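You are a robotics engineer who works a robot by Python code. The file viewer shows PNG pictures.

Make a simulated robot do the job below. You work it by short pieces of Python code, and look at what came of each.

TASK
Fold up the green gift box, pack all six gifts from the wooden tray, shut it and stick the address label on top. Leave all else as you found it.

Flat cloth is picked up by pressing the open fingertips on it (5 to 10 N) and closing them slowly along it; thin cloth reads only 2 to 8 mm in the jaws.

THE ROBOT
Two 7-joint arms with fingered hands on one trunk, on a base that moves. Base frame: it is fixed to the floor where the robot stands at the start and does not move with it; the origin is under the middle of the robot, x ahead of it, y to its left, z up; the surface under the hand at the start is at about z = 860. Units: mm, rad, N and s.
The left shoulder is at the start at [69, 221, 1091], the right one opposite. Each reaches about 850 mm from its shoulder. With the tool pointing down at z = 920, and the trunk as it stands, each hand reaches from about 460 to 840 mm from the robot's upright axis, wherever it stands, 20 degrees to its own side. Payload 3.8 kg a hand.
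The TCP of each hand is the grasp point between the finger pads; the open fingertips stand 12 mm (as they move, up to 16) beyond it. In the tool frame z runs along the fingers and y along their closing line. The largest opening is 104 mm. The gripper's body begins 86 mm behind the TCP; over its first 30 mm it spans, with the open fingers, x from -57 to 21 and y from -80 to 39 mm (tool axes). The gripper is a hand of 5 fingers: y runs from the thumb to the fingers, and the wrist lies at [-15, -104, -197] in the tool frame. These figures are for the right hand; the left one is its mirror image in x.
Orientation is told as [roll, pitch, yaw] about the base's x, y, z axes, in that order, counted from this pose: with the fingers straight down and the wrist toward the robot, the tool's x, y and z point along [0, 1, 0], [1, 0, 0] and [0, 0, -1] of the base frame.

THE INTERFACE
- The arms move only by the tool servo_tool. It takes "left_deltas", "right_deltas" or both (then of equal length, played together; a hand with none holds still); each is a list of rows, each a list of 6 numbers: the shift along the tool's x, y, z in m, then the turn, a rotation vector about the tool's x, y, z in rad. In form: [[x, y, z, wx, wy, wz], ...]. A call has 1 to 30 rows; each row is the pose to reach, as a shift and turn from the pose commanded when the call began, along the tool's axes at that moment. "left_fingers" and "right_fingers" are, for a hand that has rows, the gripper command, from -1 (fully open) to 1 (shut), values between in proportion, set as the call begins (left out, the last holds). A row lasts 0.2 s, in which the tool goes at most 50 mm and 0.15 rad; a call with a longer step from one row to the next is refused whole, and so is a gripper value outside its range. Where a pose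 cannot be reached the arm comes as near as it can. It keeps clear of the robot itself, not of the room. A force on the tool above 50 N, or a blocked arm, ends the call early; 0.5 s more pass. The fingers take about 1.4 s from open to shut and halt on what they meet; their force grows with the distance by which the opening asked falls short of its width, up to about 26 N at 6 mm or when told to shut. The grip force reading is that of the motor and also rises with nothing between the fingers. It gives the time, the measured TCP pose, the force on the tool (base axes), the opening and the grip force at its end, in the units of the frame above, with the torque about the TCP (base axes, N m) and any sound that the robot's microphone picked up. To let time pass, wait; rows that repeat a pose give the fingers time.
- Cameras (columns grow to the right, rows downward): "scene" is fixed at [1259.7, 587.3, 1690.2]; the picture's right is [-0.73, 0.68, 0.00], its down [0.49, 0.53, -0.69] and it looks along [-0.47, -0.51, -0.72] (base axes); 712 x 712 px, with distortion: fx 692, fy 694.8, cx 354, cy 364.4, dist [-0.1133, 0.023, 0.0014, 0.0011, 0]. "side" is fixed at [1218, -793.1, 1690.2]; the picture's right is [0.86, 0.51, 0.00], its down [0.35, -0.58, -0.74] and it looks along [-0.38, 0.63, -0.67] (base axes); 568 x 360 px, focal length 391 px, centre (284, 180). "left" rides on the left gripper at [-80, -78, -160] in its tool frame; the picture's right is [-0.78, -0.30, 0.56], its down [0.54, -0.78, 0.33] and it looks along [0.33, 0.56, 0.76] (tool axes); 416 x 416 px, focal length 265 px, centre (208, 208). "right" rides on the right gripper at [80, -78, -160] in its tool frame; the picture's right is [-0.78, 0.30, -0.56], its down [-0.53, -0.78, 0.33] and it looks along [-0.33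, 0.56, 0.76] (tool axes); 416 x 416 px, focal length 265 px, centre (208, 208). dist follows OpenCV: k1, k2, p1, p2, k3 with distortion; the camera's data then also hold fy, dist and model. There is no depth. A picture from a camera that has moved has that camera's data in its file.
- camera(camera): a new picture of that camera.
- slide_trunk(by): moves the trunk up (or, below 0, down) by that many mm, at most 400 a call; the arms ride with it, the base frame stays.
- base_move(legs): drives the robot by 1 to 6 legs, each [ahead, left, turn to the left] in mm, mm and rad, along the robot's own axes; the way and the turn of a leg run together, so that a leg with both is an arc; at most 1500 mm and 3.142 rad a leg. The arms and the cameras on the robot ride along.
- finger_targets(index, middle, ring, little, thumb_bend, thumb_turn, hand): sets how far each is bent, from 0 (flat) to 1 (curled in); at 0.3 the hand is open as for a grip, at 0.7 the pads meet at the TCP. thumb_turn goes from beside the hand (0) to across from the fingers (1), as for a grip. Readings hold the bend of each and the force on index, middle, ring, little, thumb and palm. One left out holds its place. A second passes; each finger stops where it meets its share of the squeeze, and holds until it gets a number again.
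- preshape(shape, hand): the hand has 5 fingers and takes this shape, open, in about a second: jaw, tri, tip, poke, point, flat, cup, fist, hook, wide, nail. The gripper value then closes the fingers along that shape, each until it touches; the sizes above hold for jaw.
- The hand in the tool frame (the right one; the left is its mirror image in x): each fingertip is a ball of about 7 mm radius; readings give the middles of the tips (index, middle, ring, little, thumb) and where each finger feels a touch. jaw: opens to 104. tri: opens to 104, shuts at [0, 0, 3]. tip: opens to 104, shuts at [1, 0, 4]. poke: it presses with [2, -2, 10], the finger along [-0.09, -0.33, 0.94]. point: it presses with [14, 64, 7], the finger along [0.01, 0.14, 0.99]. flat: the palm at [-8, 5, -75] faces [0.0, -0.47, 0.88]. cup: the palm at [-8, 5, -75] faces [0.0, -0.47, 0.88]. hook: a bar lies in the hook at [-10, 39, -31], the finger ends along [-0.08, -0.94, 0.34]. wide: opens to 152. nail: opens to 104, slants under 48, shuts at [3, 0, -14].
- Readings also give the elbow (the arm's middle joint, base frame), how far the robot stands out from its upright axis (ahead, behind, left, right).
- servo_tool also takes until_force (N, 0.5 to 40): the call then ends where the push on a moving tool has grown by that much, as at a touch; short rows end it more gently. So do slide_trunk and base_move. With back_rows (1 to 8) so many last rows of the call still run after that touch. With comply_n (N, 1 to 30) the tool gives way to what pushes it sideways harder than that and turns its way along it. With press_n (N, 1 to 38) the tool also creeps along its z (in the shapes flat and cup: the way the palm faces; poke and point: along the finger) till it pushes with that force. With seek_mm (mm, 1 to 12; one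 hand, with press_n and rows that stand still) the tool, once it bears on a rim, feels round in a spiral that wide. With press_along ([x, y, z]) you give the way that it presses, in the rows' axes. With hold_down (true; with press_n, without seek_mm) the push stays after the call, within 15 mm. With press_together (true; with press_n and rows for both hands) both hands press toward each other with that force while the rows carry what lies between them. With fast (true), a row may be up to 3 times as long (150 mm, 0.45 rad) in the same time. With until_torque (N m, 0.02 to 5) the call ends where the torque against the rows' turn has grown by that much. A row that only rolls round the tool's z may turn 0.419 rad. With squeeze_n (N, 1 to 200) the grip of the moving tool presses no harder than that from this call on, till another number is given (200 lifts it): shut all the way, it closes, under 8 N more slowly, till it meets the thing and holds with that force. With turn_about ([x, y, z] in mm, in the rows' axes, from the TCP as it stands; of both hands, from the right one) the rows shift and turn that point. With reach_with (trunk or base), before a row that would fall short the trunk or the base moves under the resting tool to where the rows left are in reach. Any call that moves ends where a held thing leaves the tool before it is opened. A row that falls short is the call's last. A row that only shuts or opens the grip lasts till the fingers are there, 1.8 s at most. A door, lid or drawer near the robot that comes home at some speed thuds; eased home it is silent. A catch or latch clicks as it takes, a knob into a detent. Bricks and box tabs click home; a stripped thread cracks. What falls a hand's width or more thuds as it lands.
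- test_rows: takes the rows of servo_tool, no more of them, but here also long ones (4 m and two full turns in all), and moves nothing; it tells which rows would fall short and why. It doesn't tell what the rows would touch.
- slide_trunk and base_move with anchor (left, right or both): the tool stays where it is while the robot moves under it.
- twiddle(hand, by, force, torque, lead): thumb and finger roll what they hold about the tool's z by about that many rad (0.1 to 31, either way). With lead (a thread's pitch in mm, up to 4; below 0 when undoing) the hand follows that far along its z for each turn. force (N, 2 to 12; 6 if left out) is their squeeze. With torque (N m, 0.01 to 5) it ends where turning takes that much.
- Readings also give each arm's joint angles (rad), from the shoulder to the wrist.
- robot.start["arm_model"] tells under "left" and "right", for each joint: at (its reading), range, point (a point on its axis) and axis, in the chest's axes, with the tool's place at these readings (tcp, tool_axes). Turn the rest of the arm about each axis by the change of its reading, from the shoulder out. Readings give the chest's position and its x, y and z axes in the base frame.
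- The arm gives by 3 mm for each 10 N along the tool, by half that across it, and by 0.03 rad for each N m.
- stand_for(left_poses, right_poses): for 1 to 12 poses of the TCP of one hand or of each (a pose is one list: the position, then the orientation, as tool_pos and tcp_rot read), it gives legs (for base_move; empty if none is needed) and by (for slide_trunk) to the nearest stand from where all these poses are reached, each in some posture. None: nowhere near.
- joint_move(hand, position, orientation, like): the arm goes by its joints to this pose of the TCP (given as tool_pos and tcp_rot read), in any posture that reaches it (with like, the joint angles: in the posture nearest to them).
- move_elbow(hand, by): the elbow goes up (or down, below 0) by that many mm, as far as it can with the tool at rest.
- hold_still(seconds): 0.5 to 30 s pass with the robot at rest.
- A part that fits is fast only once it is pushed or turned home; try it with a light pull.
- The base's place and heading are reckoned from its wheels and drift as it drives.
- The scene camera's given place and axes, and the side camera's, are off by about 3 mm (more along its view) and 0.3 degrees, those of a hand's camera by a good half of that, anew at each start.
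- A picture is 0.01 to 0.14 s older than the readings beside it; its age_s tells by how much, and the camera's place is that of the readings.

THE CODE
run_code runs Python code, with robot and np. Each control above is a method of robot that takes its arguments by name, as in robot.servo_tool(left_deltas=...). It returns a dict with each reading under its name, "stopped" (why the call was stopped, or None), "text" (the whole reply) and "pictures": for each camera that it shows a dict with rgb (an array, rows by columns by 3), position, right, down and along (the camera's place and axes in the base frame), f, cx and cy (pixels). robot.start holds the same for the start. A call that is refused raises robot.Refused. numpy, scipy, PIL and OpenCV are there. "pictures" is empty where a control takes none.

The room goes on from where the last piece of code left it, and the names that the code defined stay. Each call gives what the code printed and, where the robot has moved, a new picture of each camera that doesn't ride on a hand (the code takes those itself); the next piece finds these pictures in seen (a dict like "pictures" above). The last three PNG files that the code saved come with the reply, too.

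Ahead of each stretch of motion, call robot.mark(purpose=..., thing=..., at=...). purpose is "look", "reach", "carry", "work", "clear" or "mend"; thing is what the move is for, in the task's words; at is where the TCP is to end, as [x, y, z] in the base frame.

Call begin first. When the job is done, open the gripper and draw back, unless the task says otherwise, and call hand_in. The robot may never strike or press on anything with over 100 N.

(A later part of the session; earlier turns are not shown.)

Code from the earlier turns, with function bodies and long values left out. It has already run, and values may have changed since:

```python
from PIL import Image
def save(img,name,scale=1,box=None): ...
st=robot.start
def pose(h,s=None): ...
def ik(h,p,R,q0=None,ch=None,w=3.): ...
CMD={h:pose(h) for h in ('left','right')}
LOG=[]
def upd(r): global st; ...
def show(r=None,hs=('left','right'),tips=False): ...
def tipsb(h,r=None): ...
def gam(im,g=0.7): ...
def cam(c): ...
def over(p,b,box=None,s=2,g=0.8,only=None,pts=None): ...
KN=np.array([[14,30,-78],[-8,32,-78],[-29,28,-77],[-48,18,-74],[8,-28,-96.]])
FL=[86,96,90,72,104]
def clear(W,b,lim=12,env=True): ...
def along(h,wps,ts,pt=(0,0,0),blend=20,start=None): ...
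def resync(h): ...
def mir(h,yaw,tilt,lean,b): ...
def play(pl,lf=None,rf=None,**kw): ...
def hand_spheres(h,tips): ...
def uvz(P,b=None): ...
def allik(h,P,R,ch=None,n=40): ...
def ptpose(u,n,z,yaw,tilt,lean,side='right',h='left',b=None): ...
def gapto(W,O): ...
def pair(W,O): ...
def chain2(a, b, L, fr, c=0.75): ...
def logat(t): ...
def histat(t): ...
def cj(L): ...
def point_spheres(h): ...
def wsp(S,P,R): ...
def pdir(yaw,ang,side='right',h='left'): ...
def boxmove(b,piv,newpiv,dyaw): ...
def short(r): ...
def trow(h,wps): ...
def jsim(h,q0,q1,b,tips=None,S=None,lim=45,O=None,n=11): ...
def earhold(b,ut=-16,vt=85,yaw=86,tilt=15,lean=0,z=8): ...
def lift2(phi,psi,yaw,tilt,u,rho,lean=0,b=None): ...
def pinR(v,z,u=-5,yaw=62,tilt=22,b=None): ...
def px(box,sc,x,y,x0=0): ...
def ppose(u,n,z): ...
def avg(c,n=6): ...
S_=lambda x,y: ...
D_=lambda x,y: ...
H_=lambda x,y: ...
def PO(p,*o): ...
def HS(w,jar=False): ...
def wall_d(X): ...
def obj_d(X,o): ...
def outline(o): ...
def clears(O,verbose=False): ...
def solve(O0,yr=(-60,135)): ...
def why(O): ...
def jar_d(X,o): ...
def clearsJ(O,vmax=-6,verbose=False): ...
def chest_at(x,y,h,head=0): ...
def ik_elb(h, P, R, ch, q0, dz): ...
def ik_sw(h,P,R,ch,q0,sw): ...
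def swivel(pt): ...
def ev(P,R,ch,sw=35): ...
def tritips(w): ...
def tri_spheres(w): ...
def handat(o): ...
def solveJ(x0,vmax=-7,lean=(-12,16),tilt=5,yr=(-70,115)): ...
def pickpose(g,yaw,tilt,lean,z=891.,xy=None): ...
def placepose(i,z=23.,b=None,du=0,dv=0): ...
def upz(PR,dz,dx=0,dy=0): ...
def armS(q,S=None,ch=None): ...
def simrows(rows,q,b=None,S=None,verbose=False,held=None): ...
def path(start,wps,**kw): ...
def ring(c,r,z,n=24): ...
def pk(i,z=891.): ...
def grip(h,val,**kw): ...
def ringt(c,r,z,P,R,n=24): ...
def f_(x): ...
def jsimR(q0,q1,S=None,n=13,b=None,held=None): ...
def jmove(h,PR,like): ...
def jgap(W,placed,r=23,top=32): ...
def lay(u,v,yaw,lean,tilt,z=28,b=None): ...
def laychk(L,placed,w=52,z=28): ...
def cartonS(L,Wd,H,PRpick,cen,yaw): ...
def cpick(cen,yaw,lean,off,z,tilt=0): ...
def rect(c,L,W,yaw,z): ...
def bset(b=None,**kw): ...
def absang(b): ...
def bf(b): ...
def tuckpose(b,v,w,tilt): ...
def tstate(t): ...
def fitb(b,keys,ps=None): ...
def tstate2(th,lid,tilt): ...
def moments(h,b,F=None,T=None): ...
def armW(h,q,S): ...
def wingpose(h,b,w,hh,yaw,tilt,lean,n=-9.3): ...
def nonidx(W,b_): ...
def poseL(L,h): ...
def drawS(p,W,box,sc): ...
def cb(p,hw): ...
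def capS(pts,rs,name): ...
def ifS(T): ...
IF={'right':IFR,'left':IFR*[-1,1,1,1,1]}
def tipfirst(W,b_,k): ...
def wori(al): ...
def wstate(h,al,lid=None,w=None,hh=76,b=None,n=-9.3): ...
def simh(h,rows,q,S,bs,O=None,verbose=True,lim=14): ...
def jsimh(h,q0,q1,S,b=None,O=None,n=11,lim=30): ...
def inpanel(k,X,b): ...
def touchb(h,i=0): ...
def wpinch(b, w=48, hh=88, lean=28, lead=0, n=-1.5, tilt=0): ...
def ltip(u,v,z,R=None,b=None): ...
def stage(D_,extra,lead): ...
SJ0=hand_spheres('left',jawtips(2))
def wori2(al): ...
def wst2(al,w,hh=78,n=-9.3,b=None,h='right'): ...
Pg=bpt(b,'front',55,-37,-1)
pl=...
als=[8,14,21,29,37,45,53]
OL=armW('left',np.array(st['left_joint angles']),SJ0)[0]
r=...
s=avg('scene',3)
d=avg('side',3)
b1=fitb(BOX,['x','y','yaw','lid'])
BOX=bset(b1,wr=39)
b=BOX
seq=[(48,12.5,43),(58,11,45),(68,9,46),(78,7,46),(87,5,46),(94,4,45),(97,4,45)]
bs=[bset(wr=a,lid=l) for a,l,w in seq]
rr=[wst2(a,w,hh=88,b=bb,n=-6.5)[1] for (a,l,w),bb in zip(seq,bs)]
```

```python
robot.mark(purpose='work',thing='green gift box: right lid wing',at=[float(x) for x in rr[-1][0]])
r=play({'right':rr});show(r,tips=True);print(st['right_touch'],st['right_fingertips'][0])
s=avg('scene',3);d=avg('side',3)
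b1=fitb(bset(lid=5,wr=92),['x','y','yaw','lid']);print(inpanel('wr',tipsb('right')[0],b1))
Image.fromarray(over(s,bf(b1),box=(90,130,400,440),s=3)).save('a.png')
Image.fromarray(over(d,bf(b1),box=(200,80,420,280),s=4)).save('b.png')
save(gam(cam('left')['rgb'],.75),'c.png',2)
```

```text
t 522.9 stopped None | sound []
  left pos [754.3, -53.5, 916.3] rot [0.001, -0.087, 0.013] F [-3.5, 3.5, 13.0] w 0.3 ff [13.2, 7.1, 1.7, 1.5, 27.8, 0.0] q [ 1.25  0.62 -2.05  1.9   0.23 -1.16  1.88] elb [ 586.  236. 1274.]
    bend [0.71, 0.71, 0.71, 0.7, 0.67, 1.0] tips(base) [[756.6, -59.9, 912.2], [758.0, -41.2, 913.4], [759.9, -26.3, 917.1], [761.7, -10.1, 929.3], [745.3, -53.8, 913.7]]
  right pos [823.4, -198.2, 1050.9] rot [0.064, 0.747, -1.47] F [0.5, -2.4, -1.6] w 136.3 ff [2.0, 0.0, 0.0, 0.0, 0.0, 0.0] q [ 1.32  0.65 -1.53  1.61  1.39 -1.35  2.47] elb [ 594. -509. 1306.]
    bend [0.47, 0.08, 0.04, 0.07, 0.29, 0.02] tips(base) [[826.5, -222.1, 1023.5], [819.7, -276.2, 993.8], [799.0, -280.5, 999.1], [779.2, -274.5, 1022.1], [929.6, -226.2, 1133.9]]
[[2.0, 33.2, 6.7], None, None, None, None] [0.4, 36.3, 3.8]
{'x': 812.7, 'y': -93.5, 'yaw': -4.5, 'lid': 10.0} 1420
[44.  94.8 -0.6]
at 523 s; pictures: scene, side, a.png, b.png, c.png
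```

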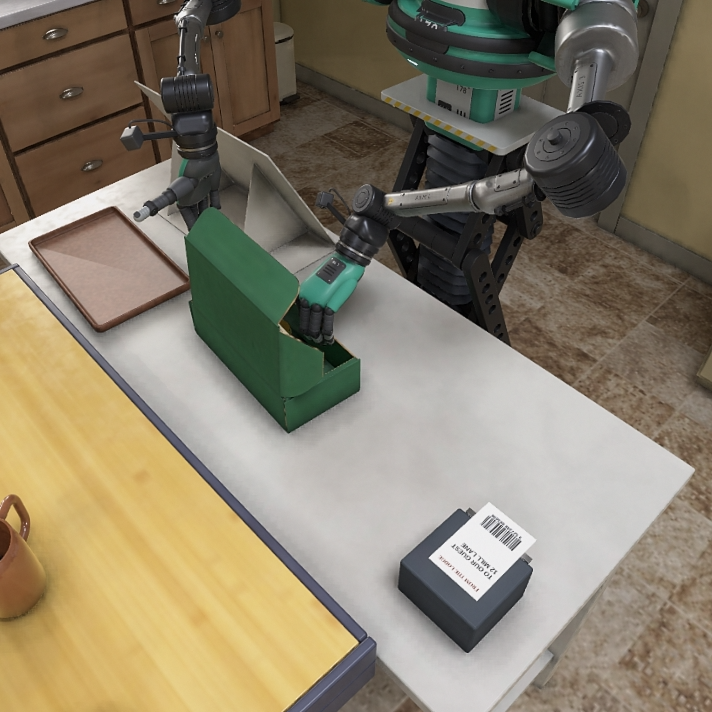

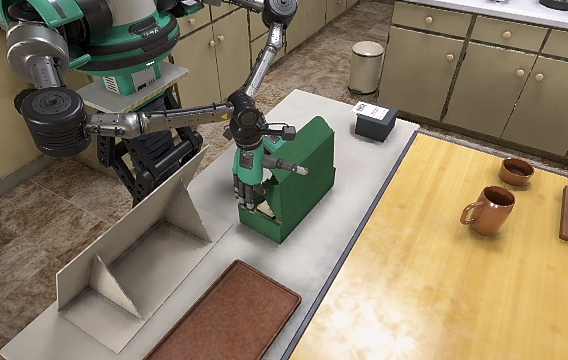

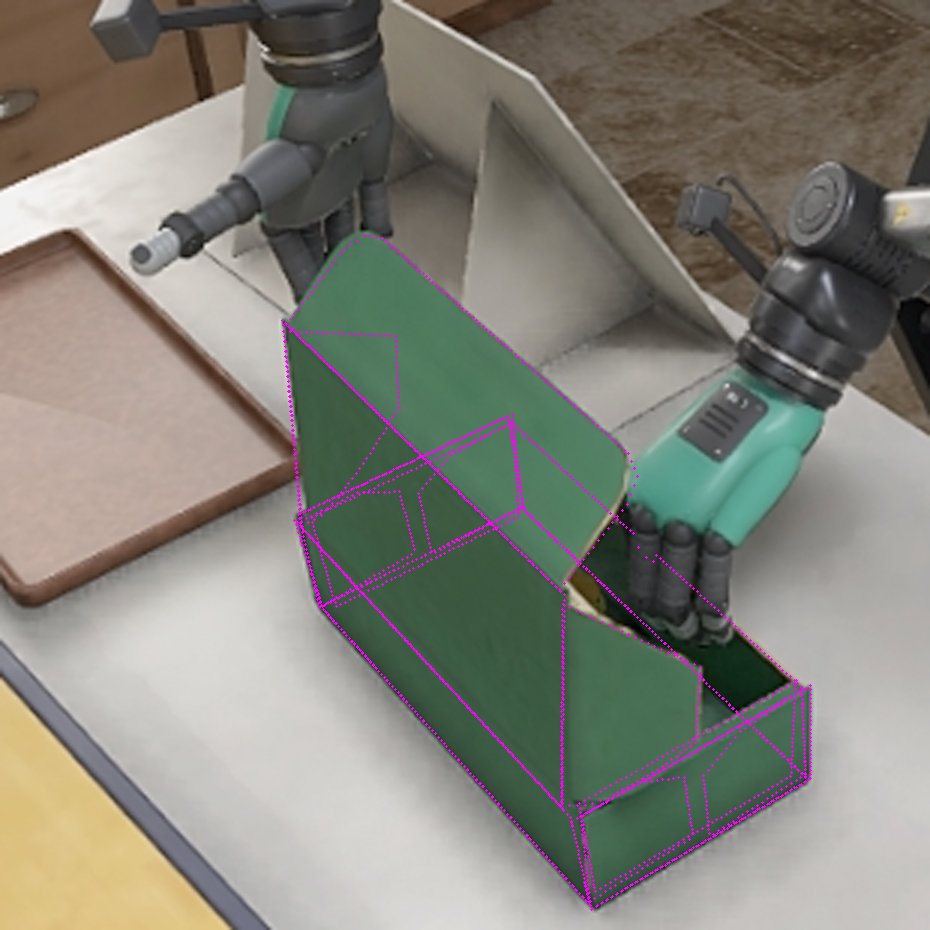

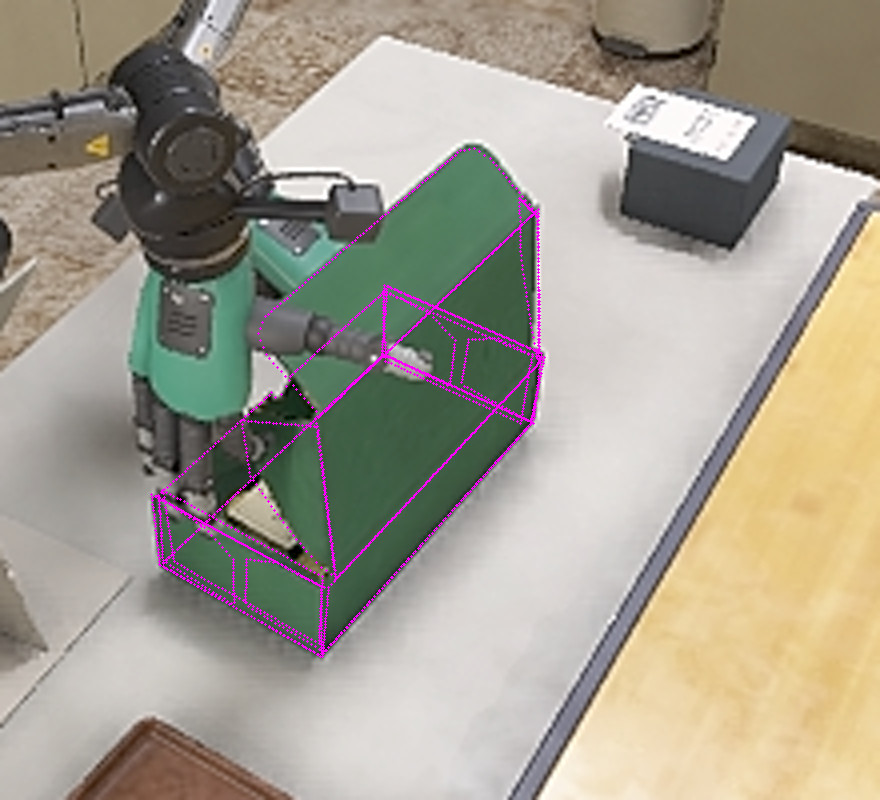

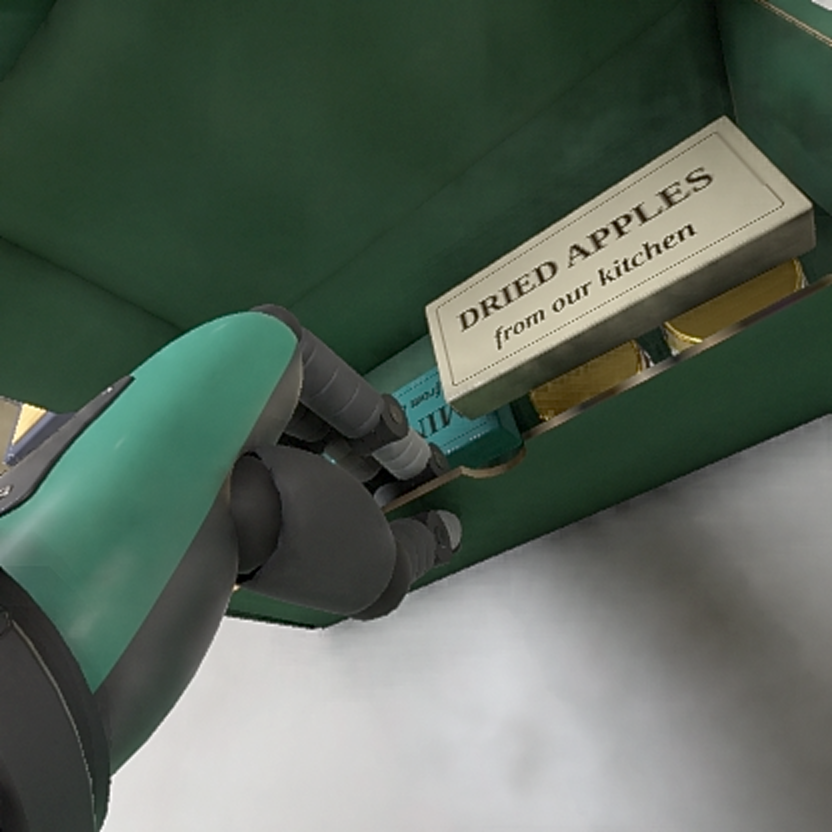

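```python
BOX=bset(b1,wr=100)
D=[]
for L_ in LOG:
    for h in('left','right'):
        if h+'_bend' in L_ and h+'_fingertips' in L_:
            t=np.array(L_[h+'_fingertips'][4],float);t[0]*=(-1 if h=='left' else 1)
            if L_[h+'_finger forces'][4]<1.5: D.append((*L_[h+'_bend'][4:6],*t,L_[h+'_shape']))
seen_={}
for x in D: seen_[(round(x[0]*20)/20,round(x[1]*20)/20,x[5])]=x
for k in sorted(seen_): print([round(float(v),2) for v in seen_[k][:5]],seen_[k][5])
print(KN,FL)
print([(int(a[4]),a[:4].round().tolist()) for a in IF['right'][IF['right'][:,4]==4]][::4])
```

```text
[0.02, 0.0, 107.3, -44.9, -89.6] fingers
[0.0, 0.79, 9.9, -74.2, -7.7] wide
[0.0, 0.97, 2.1, -79.2, -7.5] fingers
[0.0, 1.0, -0.0, -70.0, -4.0] wide
[0.03, 0.0, 107.3, -44.9, -89.6] fingers
[0.29, 0.02, 108.2, -28.1, -80.3] fingers
[0.32, 0.15, 52.2, 49.0, -44.3] flat
[0.3, 0.66, 48.0, -60.4, -7.3] fingers
[0.29, 0.75, 36.1, -61.7, -2.5] fingers
[0.3, 0.97, -0.1, -58.9, 2.4] jaw
[0.32, 0.96, 1.8, -53.5, 3.2] tri
[0.34, 0.02, 107.9, -29.2, -79.9] fingers
[0.34, 0.03, 107.6, -28.1, -79.6] fingers
[0.35, 0.21, 98.9, -42.0, -53.0] fingers
[0.33, 0.68, 45.6, -60.1, -6.9] fingers
[0.34, 0.97, -0.3, -59.4, 1.4] jaw
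[0.35, 0.97, 1.3, -60.9, 0.8] wide
[0.35, 0.98, 1.0, -55.7, 2.7] jaw
[0.35, 0.98, -0.3, -42.5, 4.4] wide
[0.38, 1.0, -1.1, -56.5, 0.5] fingers
[0.42, 0.99, 0.2, -45.5, 3.1] tri
[0.45, 0.99, 0.1, -37.6, 3.1] jaw
[0.47, 1.0, 0.5, -39.5, 2.8] tri
[0.5, 1.0, -0.8, -36.6, 2.8] jaw
[0.48, 1.0, -0.1, -37.6, 2.6] tri
[0.56, 1.0, -0.0, -23.9, 1.9] jaw
[0.53, 1.0, -0.2, -32.2, 2.5] tri
[0.56, 1.0, 0.4, -23.0, 1.6] wide
[0.58, 1.0, -0.2, -24.1, 3.1] jaw
[0.6, 1.0, 0.0, -20.4, 3.3] tri
[0.65, 1.0, -0.2, -11.3, 2.3] jaw
[0.7, 0.98, 6.1, -7.2, 3.3] fingers
[0.7, 1.0, 0.8, 5.6, -0.2] jaw
[0.75, 1.0, -0.7, -4.2, 2.0] fingers
[0.79, 1.0, 1.6, 6.2, -2.0] fingers
[1.0, 0.58, 17.7, 33.4, -27.1] point
[0.98, 0.87, 18.2, 30.7, -27.1] point
[[ 14.  30. -78.]
 [ -8.  32. -78.]
 [-29.  28. -77.]
 [-48.  18. -74.]
 [  8. -28. -96.]] [86, 96, 90, 72, 104]
[(4, [7.0, -26.0, -94.0, 14.0]), (4, [32.0, -30.0, -92.0, 14.0]), (4, [50.0, -33.0, -90.0, 14.0]), (4, [83.0, -30.0, -84.0, 11.0])]
at 523 s; pictures: none, as the robot has not moved
```

```python
b=bset(lid=3,wr=56,wl=42)
def wp_(h,al,w,hh,lid,n=-7.5,o=None,b0=None):
    b_=bset(b0 or BOX,lid=lid);b_['wr' if h=='right' else 'wl']=al
    return wingpose(h,b_,w,hh,*(o or wori2(al)),n=n)
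qR=np.array(st['right_joint angles']);qL=np.array(st['left_joint angles'])
# right back-off
rb=along('right',[wp_('right',78,38,96,6),wp_('right',58,30,97,3,n=-9)],[.15,.45,.75,.95,1],blend=8)
print('R back');qR1=simh('right',rb,qR,IF['right'],[bset(lid=l,wr=a) for l,a in((9,95),(7,82),(5,68),(3,58),(3,56))])
# left travel
L0=pose('left')
LW=wp_('left',42,30,97,3,n=-12);print(LW[0])
wpL=[upz(L0,36,0,4),ltip(-45,110,135,mir('left',-25,-10,2,b),b),ltip(5,185,190,mir('left',-60,-35,5,b),b),(LW[0]+[8,14,14],LW[1]),LW]
rl=path(L0,wpL,v=30,w=.12,blend=30);print(len(rl))
qL1=simh('left',rl,qL,IF['left'],b)
```

```text
R back
   [ 826. -203. 1054.] e 0.0 m 0.54 [ 1.32  0.66 -1.53  1.6   1.4  -1.35  2.43] rch 475 easel 91  idx-wr:-1
   [ 830. -213. 1058.] e 0.0 m 0.60 [ 1.33  0.68 -1.52  1.59  1.41 -1.36  2.38] rch 477 easel 96  idx-wr:0
   [ 839. -219. 1059.] e 0.0 m 0.62 [ 1.33  0.67 -1.52  1.55  1.42 -1.36  2.31] rch 485 easel 107  idx-wr:-1
   [ 845. -223. 1060.] e 0.0 m 0.62 [ 1.34  0.67 -1.52  1.52  1.42 -1.36  2.26] rch 491 easel 114  idx-wr:-2
   [ 847. -224. 1061.] e 0.0 m 0.62 [ 1.34  0.67 -1.52  1.51  1.43 -1.36  2.25] rch 492 easel 116  idx-wr:-1
[ 876.24   38.35 1059.46]
16
   [754. -52. 929.] e 0.0 m 0.49 [ 1.28  0.64 -2.05  1.94  0.25 -1.17  1.86] rch 401 easel 87  
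   [753. -45. 952.] e 0.0 m 0.48 [ 1.32  0.68 -2.02  2.    0.32 -1.2   1.84] rch 386 easel 93  
   [750. -29. 971.] e 0.0 m 0.44 [ 1.36  0.74 -1.99  2.05  0.45 -1.22  1.82] rch 374 easel 106  
   [747. -13. 985.] e 0.0 m 0.41 [ 1.39  0.8  -1.95  2.07  0.58 -1.24  1.81] rch 368 easel 125  
   [ 744.    3. 1000.] e 0.0 m 0.40 [ 1.42  0.85 -1.92  2.09  0.71 -1.27  1.8 ] rch 364 easel 148  
   [ 748.   16. 1013.] e 0.0 m 0.41 [ 1.45  0.89 -1.88  2.07  0.83 -1.27  1.79] rch 368 easel 175  
   [ 758.   26. 1024.] e 0.0 m 0.46 [ 1.46  0.92 -1.84  2.03  0.95 -1.27  1.77] rch 379 easel 204  
   [ 769.   35. 1035.] e 0.0 m 0.51 [ 1.47  0.94 -1.8   1.97  1.06 -1.27  1.76] rch 393 easel 234  
   [ 779.   44. 1045.] e 0.0 m 0.57 [ 1.48  0.95 -1.76  1.91  1.17 -1.27  1.74] rch 408 easel 263  
   [ 790.   53. 1056.] e 0.0 m 0.64 [ 1.49  0.95 -1.73  1.84  1.27 -1.29  1.73] rch 424 easel 293  
   [ 801.   62. 1067.] e 0.0 m 0.67 [ 1.49  0.96 -1.7   1.77  1.37 -1.31  1.72] rch 440 easel 322  
   [ 816.   67. 1075.] e 0.0 m 0.65 [ 1.49  0.93 -1.67  1.67  1.45 -1.33  1.72] rch 461 easel 347  
   [ 842.   63. 1076.] e 0.0 m 0.65 [ 1.47  0.86 -1.65  1.53  1.52 -1.33  1.74] rch 490 easel 364  idx-wl:5
   [ 869.   55. 1073.] e 0.0 m 0.65 [ 1.46  0.78 -1.63  1.37  1.57 -1.33  1.75] rch 518 easel 371  idx-wl:9
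   [ 879.   44. 1065.] e 0.0 m 0.66 [ 1.44  0.73 -1.62  1.3   1.59 -1.31  1.77] rch 530 easel 367  idx-wl:10
   [ 876.   38. 1059.] e 0.0 m 0.67 [ 1.43  0.72 -1.63  1.32  1.58 -1.3   1.79] rch 527 easel 360  idx-wl:4
at 523 s; pictures: none, as the robot has not moved
```

```python
wpL=[upz(L0,36,0,4),ltip(-45,115,135,mir('left',-25,-10,2,b),b),ltip(10,200,188,mir('left',-62,-36,5,b),b),(LW[0]+[10,18,12],LW[1]),LW]
rl=path(L0,wpL,v=30,w=.12,blend=30);print(len(rl))
qL1=simh('left',rl[-7:],qL1,IF['left'],b)
print('push+drag')
S_=[(56,42,3),(70,62,4),(84,80,5),(96,96,8),(96,96,16),(96,96,26),(96,96,36),(96,96,46),(96,96,56),(96,96,64),(96,96,70)]
bs=[bset(wr=a,wl=c,lid=l) for a,c,l in S_]
for h,q,k in(('right',qR1,0),('left',qL1,1)):
    simh(h,[wp_(h,x[k],28,97,x[2]) for x in S_],q,IF[h],bs)
```

```text
16
   [ 795.   64. 1055.] e 0.0 m 0.67 [ 1.47  0.97 -1.71  1.82  1.28 -1.28  1.71] rch 429 easel 307  
   [ 806.   74. 1065.] e 0.0 m 0.68 [ 1.47  0.97 -1.68  1.74  1.38 -1.3   1.7 ] rch 446 easel 337  
   [ 822.   80. 1073.] e 0.0 m 0.65 [ 1.47  0.95 -1.66  1.64  1.46 -1.32  1.7 ] rch 467 easel 362  
   [ 847.   73. 1074.] e 0.0 m 0.65 [ 1.46  0.87 -1.63  1.49  1.53 -1.33  1.72] rch 496 easel 375  idx-wl:10
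   [ 872.   59. 1071.] e 0.0 m 0.65 [ 1.44  0.77 -1.62  1.35  1.57 -1.33  1.74] rch 522 easel 377  
   [ 880.   45. 1064.] e 0.0 m 0.66 [ 1.43  0.72 -1.62  1.3   1.58 -1.32  1.77] rch 530 easel 368  idx-wl:10
   [ 876.   38. 1059.] e 0.0 m 0.67 [ 1.42  0.72 -1.62  1.32  1.58 -1.31  1.79] rch 527 easel 360  idx-wl:4
push+drag
   [ 848. -223. 1061.] e 0.0 m 0.62 [ 1.34  0.66 -1.52  1.5   1.43 -1.36  2.24] rch 494 easel 118  idx-wr:-2
   [ 844. -216. 1060.] e 0.0 m 0.62 [ 1.34  0.66 -1.52  1.53  1.42 -1.36  2.31] rch 489 easel 111  idx-wr:-2
   [ 840. -209. 1060.] e 0.0 m 0.60 [ 1.33  0.65 -1.52  1.54  1.42 -1.36  2.38] rch 486 easel 105  idx-wr:-2
   [ 835. -203. 1058.] e 0.0 m 0.54 [ 1.33  0.64 -1.52  1.56  1.41 -1.36  2.43] rch 482 easel 99  idx-wr:-2
   [ 822. -202. 1052.] e 0.0 m 0.51 [ 1.32  0.67 -1.53  1.62  1.39 -1.35  2.46] rch 471 easel 86  idx-wr:-2
   [ 808. -201. 1043.] e 0.0 m 0.47 [ 1.3   0.69 -1.54  1.67  1.37 -1.33  2.5 ] rch 460 easel 73  idx-wr:-2
   [ 795. -200. 1031.] e 0.0 m 0.44 [ 1.28  0.71 -1.56  1.72  1.34 -1.31  2.53] rch 451 easel 61  idx-wr:-2
   [ 784. -199. 1016.] e 0.0 m 0.42 [ 1.25  0.72 -1.58  1.74  1.31 -1.29  2.55] rch 445 easel 51  idx-wr:-2
   [ 776. -198. 1001.] e 0.0 m 0.40 [ 1.23  0.72 -1.59  1.75  1.28 -1.26  2.57] rch 444 easel 45  idx-wr:-2
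   [ 772. -198.  987.] e 0.0 m 0.40 [ 1.21  0.72 -1.61  1.75  1.26 -1.24  2.57] rch 445 easel 41  idx-wr:-2 idx-sr:14
   [ 770. -198.  977.] e 0.0 m 0.40 [ 1.19  0.71 -1.62  1.73  1.24 -1.22  2.58] rch 447 easel 37  idx-wr:-2 idx-sr:4 idx-ir:6 idx-or:8 idx-fr:14
   [ 874.   34. 1059.] e 0.0 m 0.67 [ 1.42  0.72 -1.62  1.33  1.57 -1.31  1.81] rch 525 easel 355  idx-wl:-1
   [ 865.   28. 1059.] e 0.0 m 0.67 [ 1.42  0.74 -1.63  1.39  1.56 -1.31  1.9 ] rch 515 easel 345  idx-wl:-1
   [ 859.   20. 1059.] e 0.0 m 0.67 [ 1.42  0.75 -1.63  1.43  1.56 -1.3   1.99] rch 508 easel 334  idx-wl:-1
   [ 852.   13. 1057.] e 0.0 m 0.68 [ 1.42  0.75 -1.63  1.47  1.55 -1.3   2.06] rch 500 easel 324  idx-wl:-1
   [ 840.   14. 1052.] e 0.0 m 0.69 [ 1.41  0.79 -1.64  1.53  1.53 -1.29  2.09] rch 489 easel 318  idx-wl:-1
   [ 825.   15. 1042.] e 0.0 m 0.71 [ 1.4   0.82 -1.65  1.59  1.51 -1.26  2.12] rch 477 easel 311  idx-wl:-1
   [ 812.   16. 1030.] e 0.0 m 0.74 [ 1.38  0.85 -1.67  1.64  1.48 -1.24  2.14] rch 467 easel 304  idx-wl:-1
   [ 802.   17. 1016.] e 0.0 m 0.77 [ 1.35  0.87 -1.68  1.67  1.46 -1.21  2.16] rch 461 easel 299  idx-wl:-1
   [ 794.   17. 1000.] e 0.0 m 0.80 [ 1.33  0.87 -1.7   1.68  1.43 -1.18  2.17] rch 459 easel 296  idx-wl:-1
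   [790.  18. 986.] e 0.0 m 0.79 [ 1.31  0.87 -1.71  1.67  1.42 -1.15  2.18] rch 460 easel 294  idx-wl:-1 idx-sl:13
   [788.  18. 976.] e 0.0 m 0.79 [ 1.29  0.87 -1.72  1.66  1.4  -1.13  2.18] rch 462 easel 293  idx-wl:-1 idx-sl:3 idx-il:5 idx-ol:7 idx-fl:13
at 523 s; pictures: none, as the robot has not moved
```

```python
robot.mark(purpose='work',thing='green gift box: right lid wing',at=[float(x) for x in rb[-1][0]])
r=play({'right':rb});show(r)
robot.mark(purpose='reach',thing='green gift box: left lid wing',at=[float(x) for x in LW[0]])
r=upd(robot.finger_targets(index=.45,middle=.08,ring=.05,little=.1,thumb_bend=.3,thumb_turn=0,hand='left'));show(r,hs=('left',),tips=True)
print(resync('left'),CMD['left'][0])
s=avg('scene',3);d=avg('side',3)
b1=fitb(bset(lid=4,wr=58),['x','y','yaw','lid']);print(inpanel('wr',tipsb('right')[0],b1))
Image.fromarray(over(s,bf(b1),box=(90,130,400,440),s=3)).save('a.png')
Image.fromarray(over(d,bf(b1),box=(200,80,420,280),s=4)).save('b.png')
```

```text
t 525.1 stopped None | sound []
  left pos [754.4, -53.4, 916.2] rot [0.001, -0.087, 0.013] F [-3.1, 2.7, 12.7] w 0.3 ff [14.6, 6.6, 1.1, 2.0, 27.9, 0.1] q [ 1.25  0.62 -2.05  1.9   0.22 -1.16  1.88] elb [ 585.  234. 1274.]
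  right pos [846.3, -222.7, 1061.0] rot [0.083, 0.738, -1.36] F [-0.3, -1.2, 0.1] w 135.1 ff [0.8, 0.0, 0.0, 0.0, 0.0, 0.0] q [ 1.35  0.66 -1.53  1.51  1.43 -1.36  2.26] elb [ 592. -510. 1313.]
t 526.4 stopped None | sound []
  left pos [754.9, -53.1, 908.7] rot [0.003, -0.084, 0.016] F [0.2, 0.1, 0.7] w 80.4 ff [0.0, 0.0, 0.1, 0.1, 0.1, 0.1] q [ 1.24  0.61 -2.06  1.88  0.22 -1.15  1.89] elb [ 587.  236. 1272.]
    bend [0.54, 0.33, 0.32, 0.34, 0.3, 0.7] tips(base) [[782.3, -57.2, 906.8], [809.0, -40.8, 905.0], [810.3, -23.5, 912.3], [806.5, -6.5, 931.7], [693.8, -95.2, 909.1]]
[-0.  -0.1 -0.8] [754.9  -53.24 907.93]
{'x': 812.8, 'y': -93.6, 'yaw': -4.6, 'lid': 6.1} 1413
[ 28.4 101.9  -5.8]
at 526 s; pictures: scene, side, a.png, b.png
```

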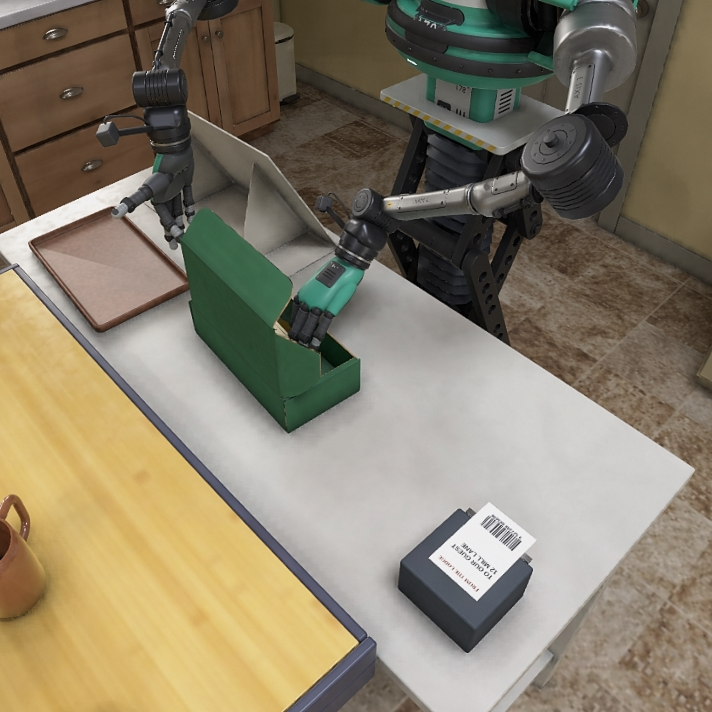

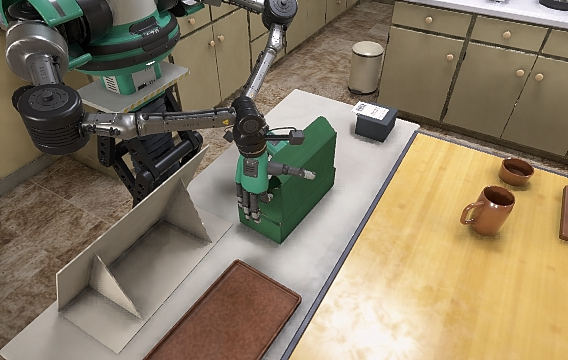

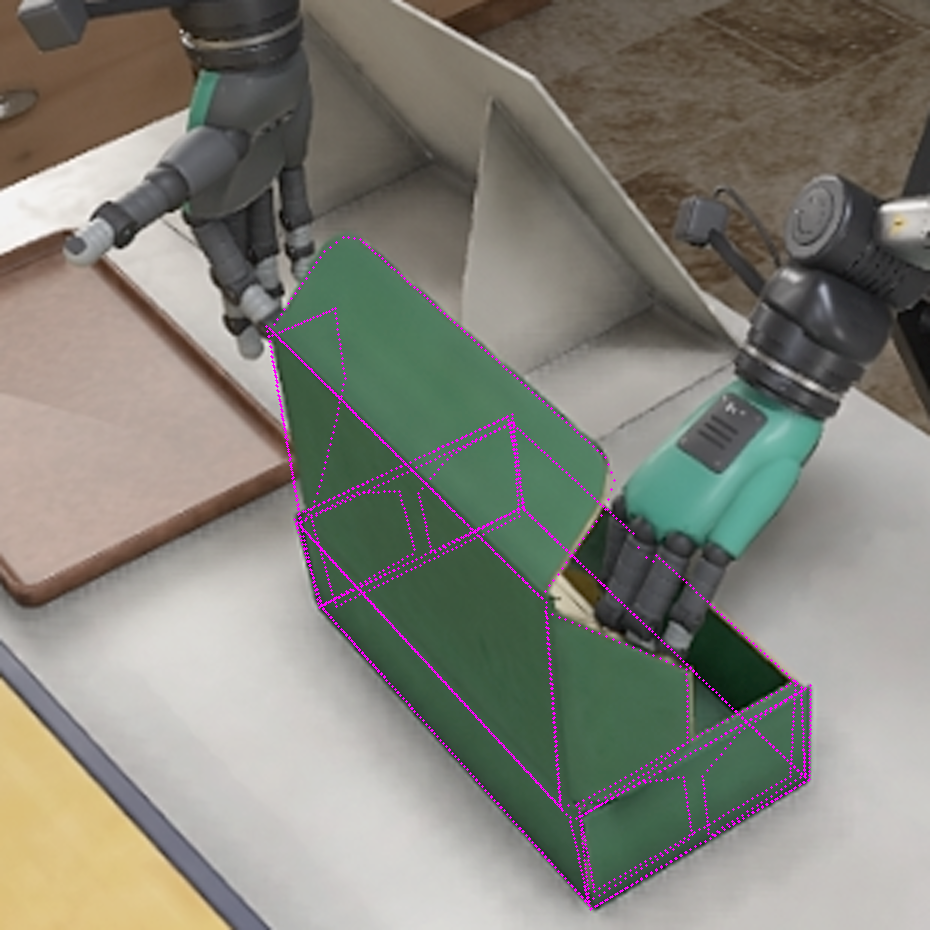

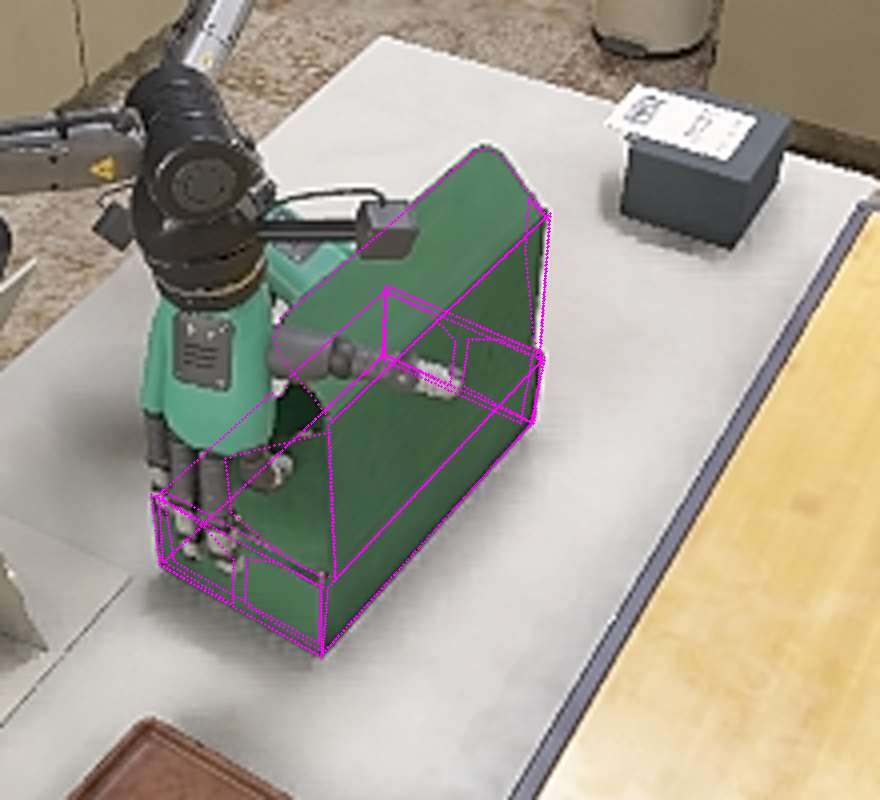

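```python
BOX=bset(b1,wr=60);b=BOX
L0=CMD['left']
LW=wp_('left',42,30,99,6,n=-10)
wpL=[upz(L0,48,0,4),ltip(-45,115,135,mir('left',-25,-10,2,b),b),ltip(6,200,188,mir('left',-62,-36,5,b),b),(LW[0]+[10,18,12],LW[1]),LW]
rl=path(L0,wpL,v=30,w=.12,blend=30)
q=np.array(st['left_joint angles']);Scur=hand_spheres('left',st['left_fingertips']*np.array([-1,1,1]))
for PR in rl:
    q=ik('left',*PR,q)[0];c1=clear(armW('left',q,IF['left'])[0],b,10);c2=clear(armW('left',q,Scur)[0],b,10)
    if c1 or c2:print(PR[0].round(),c1,'|',c2)
```

```text
[ 841.   73. 1075.]  | thumb-tuck:5
[ 866.   59. 1072.]  | idx-wl:6
[ 874.   44. 1065.] idx-wl:9 | idx-wl:0 ring-wl:4 mid-wl:6
[ 870.   37. 1061.] idx-wl:2 | idx-wl:-6 ring-wl:-3 mid-wl:-1
at 526 s; pictures: none, as the robot has not moved
```

```python
robot.mark(purpose='reach',thing='green gift box: left lid wing',at=[float(x) for x in LW[0]])
r=play({'left':rl});show(r,tips=True)
s=avg('scene',3);d=avg('side',3)
b1=fitb(BOX,['x','y','yaw','lid']);print(inpanel('wr',tipsb('right')[0],b1),inpanel('wl',tipsb('left')[0],b1))
Image.fromarray(over(s,bf(b1),box=(90,130,400,440),s=3)).save('a.png')
Image.fromarray(over(d,bf(b1),box=(200,80,420,280),s=4)).save('b.png')
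```

```text
t 530.1 stopped None | sound []
  left pos [868.4, 38.7, 1060.5] rot [-0.105, 0.737, 1.134] F [-0.2, -0.5, 0.0] w 133.4 ff [0.0, 0.0, 0.0, 0.1, 0.1, 0.0] q [ 1.43  0.75 -1.63  1.37  1.57 -1.29  1.81] elb [ 583.  266. 1339.]
    bend [0.45, 0.08, 0.05, 0.08, 0.35, 0.04] tips(base) [[885.4, 60.9, 1032.0], [889.8, 113.0, 1002.5], [871.9, 123.0, 1009.5], [850.2, 124.4, 1030.4], [974.8, 33.7, 1146.1]]
  right pos [848.4, -223.7, 1059.4] rot [0.08, 0.739, -1.361] F [0.7, -1.1, 0.1] w 135.1 ff [0.8, 0.0, 0.0, 0.0, 0.1, 0.1] q [ 1.34  0.66 -1.53  1.51  1.43 -1.35  2.26] elb [ 595. -511. 1315.]
    bend [0.5, 0.08, 0.04, 0.07, 0.29, 0.02] tips(base) [[853.3, -245.7, 1035.0], [853.1, -301.9, 1002.8], [832.8, -308.3, 1007.8], [812.3, -304.1, 1030.6], [955.7, -240.7, 1143.9]]
{'x': 812.7, 'y': -93.2, 'yaw': -4.4, 'lid': 6.9} 2241
[ 27.8 102.3  -8. ] [ 30.4 -98.9 -11.5]
at 530 s; pictures: scene, side, a.png, b.png
```

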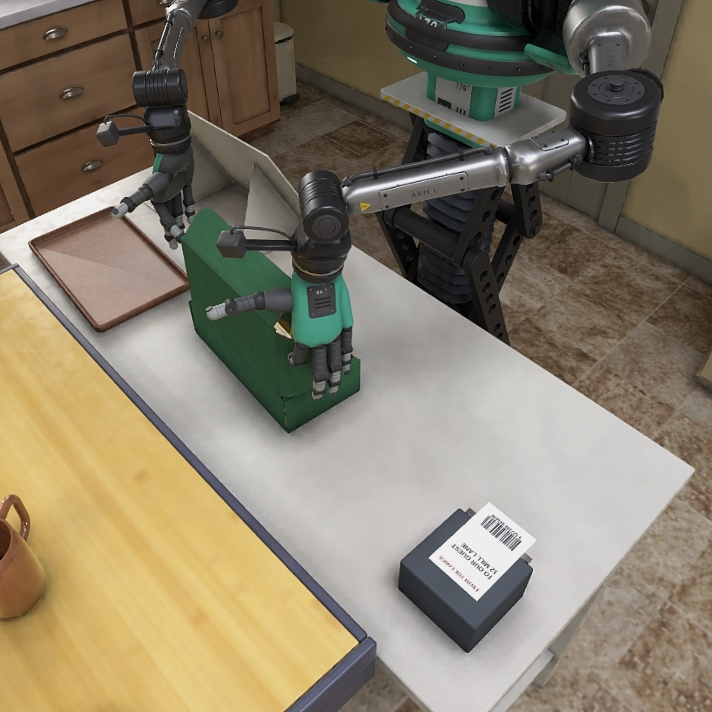

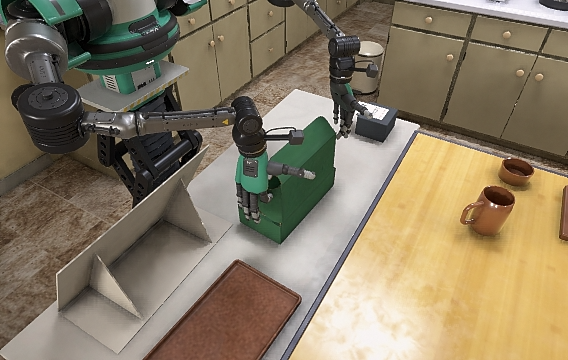

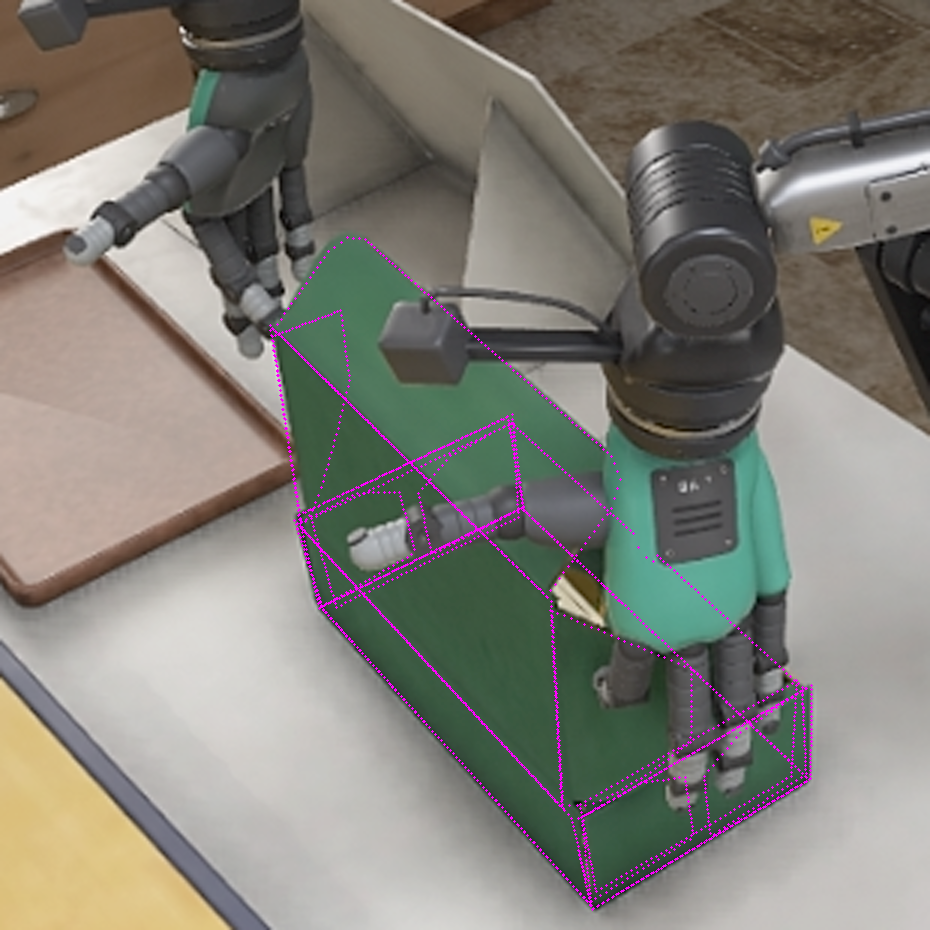

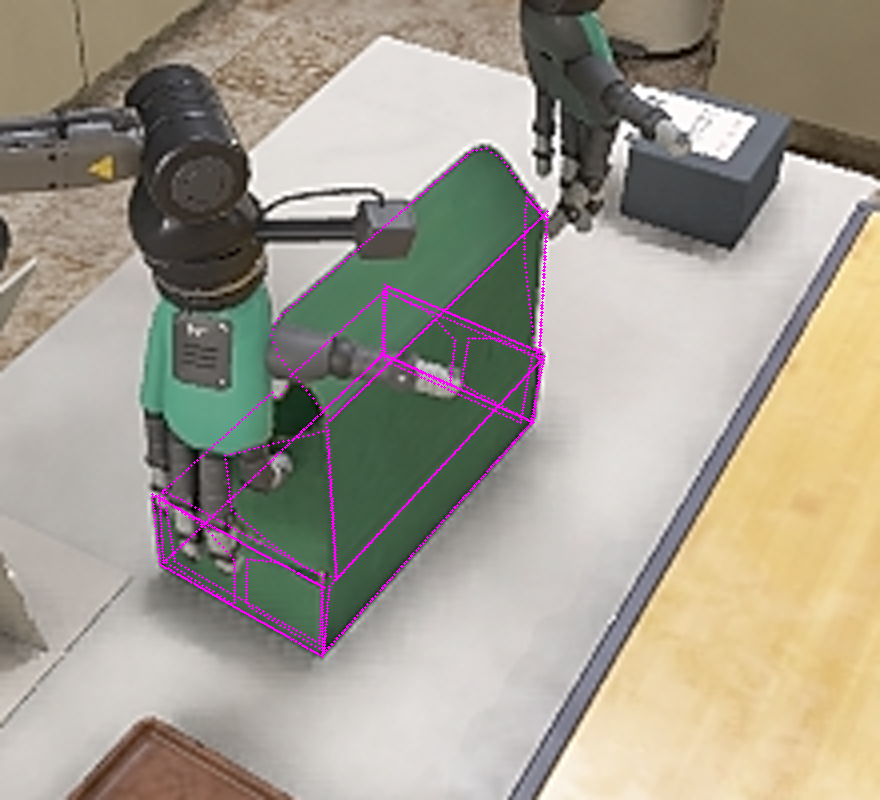

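```python
BOX=bset(b1,wr=60,wl=42)
S_=[(60,50,7),(66,62,8),(75,74,9),(84,85,11),(91,93,14),(92,95,19),(92,95,24)]
rr=[wp_('right',x[0],29,98,x[2],n=-6.5) for x in S_];rl=[wp_('left',x[1],29,99,x[2],n=-6.5) for x in S_]
print(CMD['right'][0],[x[0].round(1).tolist() for x in rr]);print(CMD['left'][0],[x[0].round(1).tolist() for x in rl])
robot.mark(purpose='work',thing='green gift box: both lid wings',at=[float(x) for x in rr[-1][0]])
r=play({'left':rl,'right':rr});show(r,tips=True)
s=avg('scene',3);d=avg('side',3)
b1=fitb(bset(lid=22,wr=96,wl=96),['x','y','yaw','lid']);print(inpanel('wr',tipsb('right')[0],b1),inpanel('wl',tipsb('left')[0],b1))
Image.fromarray(over(s,bf(b1),box=(130,160,400,440),s=3.5)).save('a.png')
Image.fromarray(over(d,bf(b1),box=(220,100,380,260),s=6)).save('b.png')
```

```text
[ 846.74 -224.   1060.56] [[839.4, -219.6, 1060.0], [836.5, -216.7, 1059.4], [833.4, -212.2, 1058.7], [829.5, -207.3, 1057.3], [824.6, -203.2, 1055.0], [816.8, -202.1, 1050.6], [809.5, -201.5, 1045.6]]
[ 869.85   37.34 1060.77] [[862.3, 32.8, 1060.3], [856.7, 28.5, 1059.6], [852.1, 23.4, 1058.9], [847.0, 18.2, 1057.5], [841.5, 14.3, 1055.1], [833.4, 13.9, 1050.7], [826.0, 14.5, 1045.7]]
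t 532.0 stopped None | sound []
  left pos [825.1, 15.8, 1047.6] rot [-0.079, 0.748, 1.301] F [0.0, 2.7, 0.8] w 133.7 ff [2.3, 0.0, 0.0, 0.0, 0.0, 0.1] q [ 1.41  0.83 -1.67  1.6   1.51 -1.25  2.12] elb [ 563.  284. 1336.]
    bend [0.45, 0.08, 0.05, 0.08, 0.35, 0.04] tips(base) [[837.8, 38.6, 1017.3], [833.9, 92.1, 989.0], [814.9, 99.4, 996.4], [793.7, 97.7, 1017.7], [932.9, 27.2, 1130.8]]
  right pos [809.8, -203.3, 1046.6] rot [0.069, 0.743, -1.46] F [0.7, -0.9, 0.9] w 135.7 ff [1.9, 0.1, 0.1, 0.0, 0.0, 0.1] q [ 1.3   0.69 -1.54  1.67  1.37 -1.34  2.49] elb [ 588. -518. 1308.]
    bend [0.49, 0.08, 0.04, 0.07, 0.29, 0.02] tips(base) [[812.3, -225.8, 1021.1], [806.9, -281.5, 989.8], [786.1, -286.0, 995.0], [766.2, -280.0, 1017.9], [915.8, -230.3, 1130.1]]
{'x': 802.3, 'y': -96.3, 'yaw': -3.7, 'lid': 17.2} 2096
[37.3 98.4 -4.4] [ 29.3 -92.9 -11.2]
at 533 s; pictures: scene, side, a.png, b.png
```

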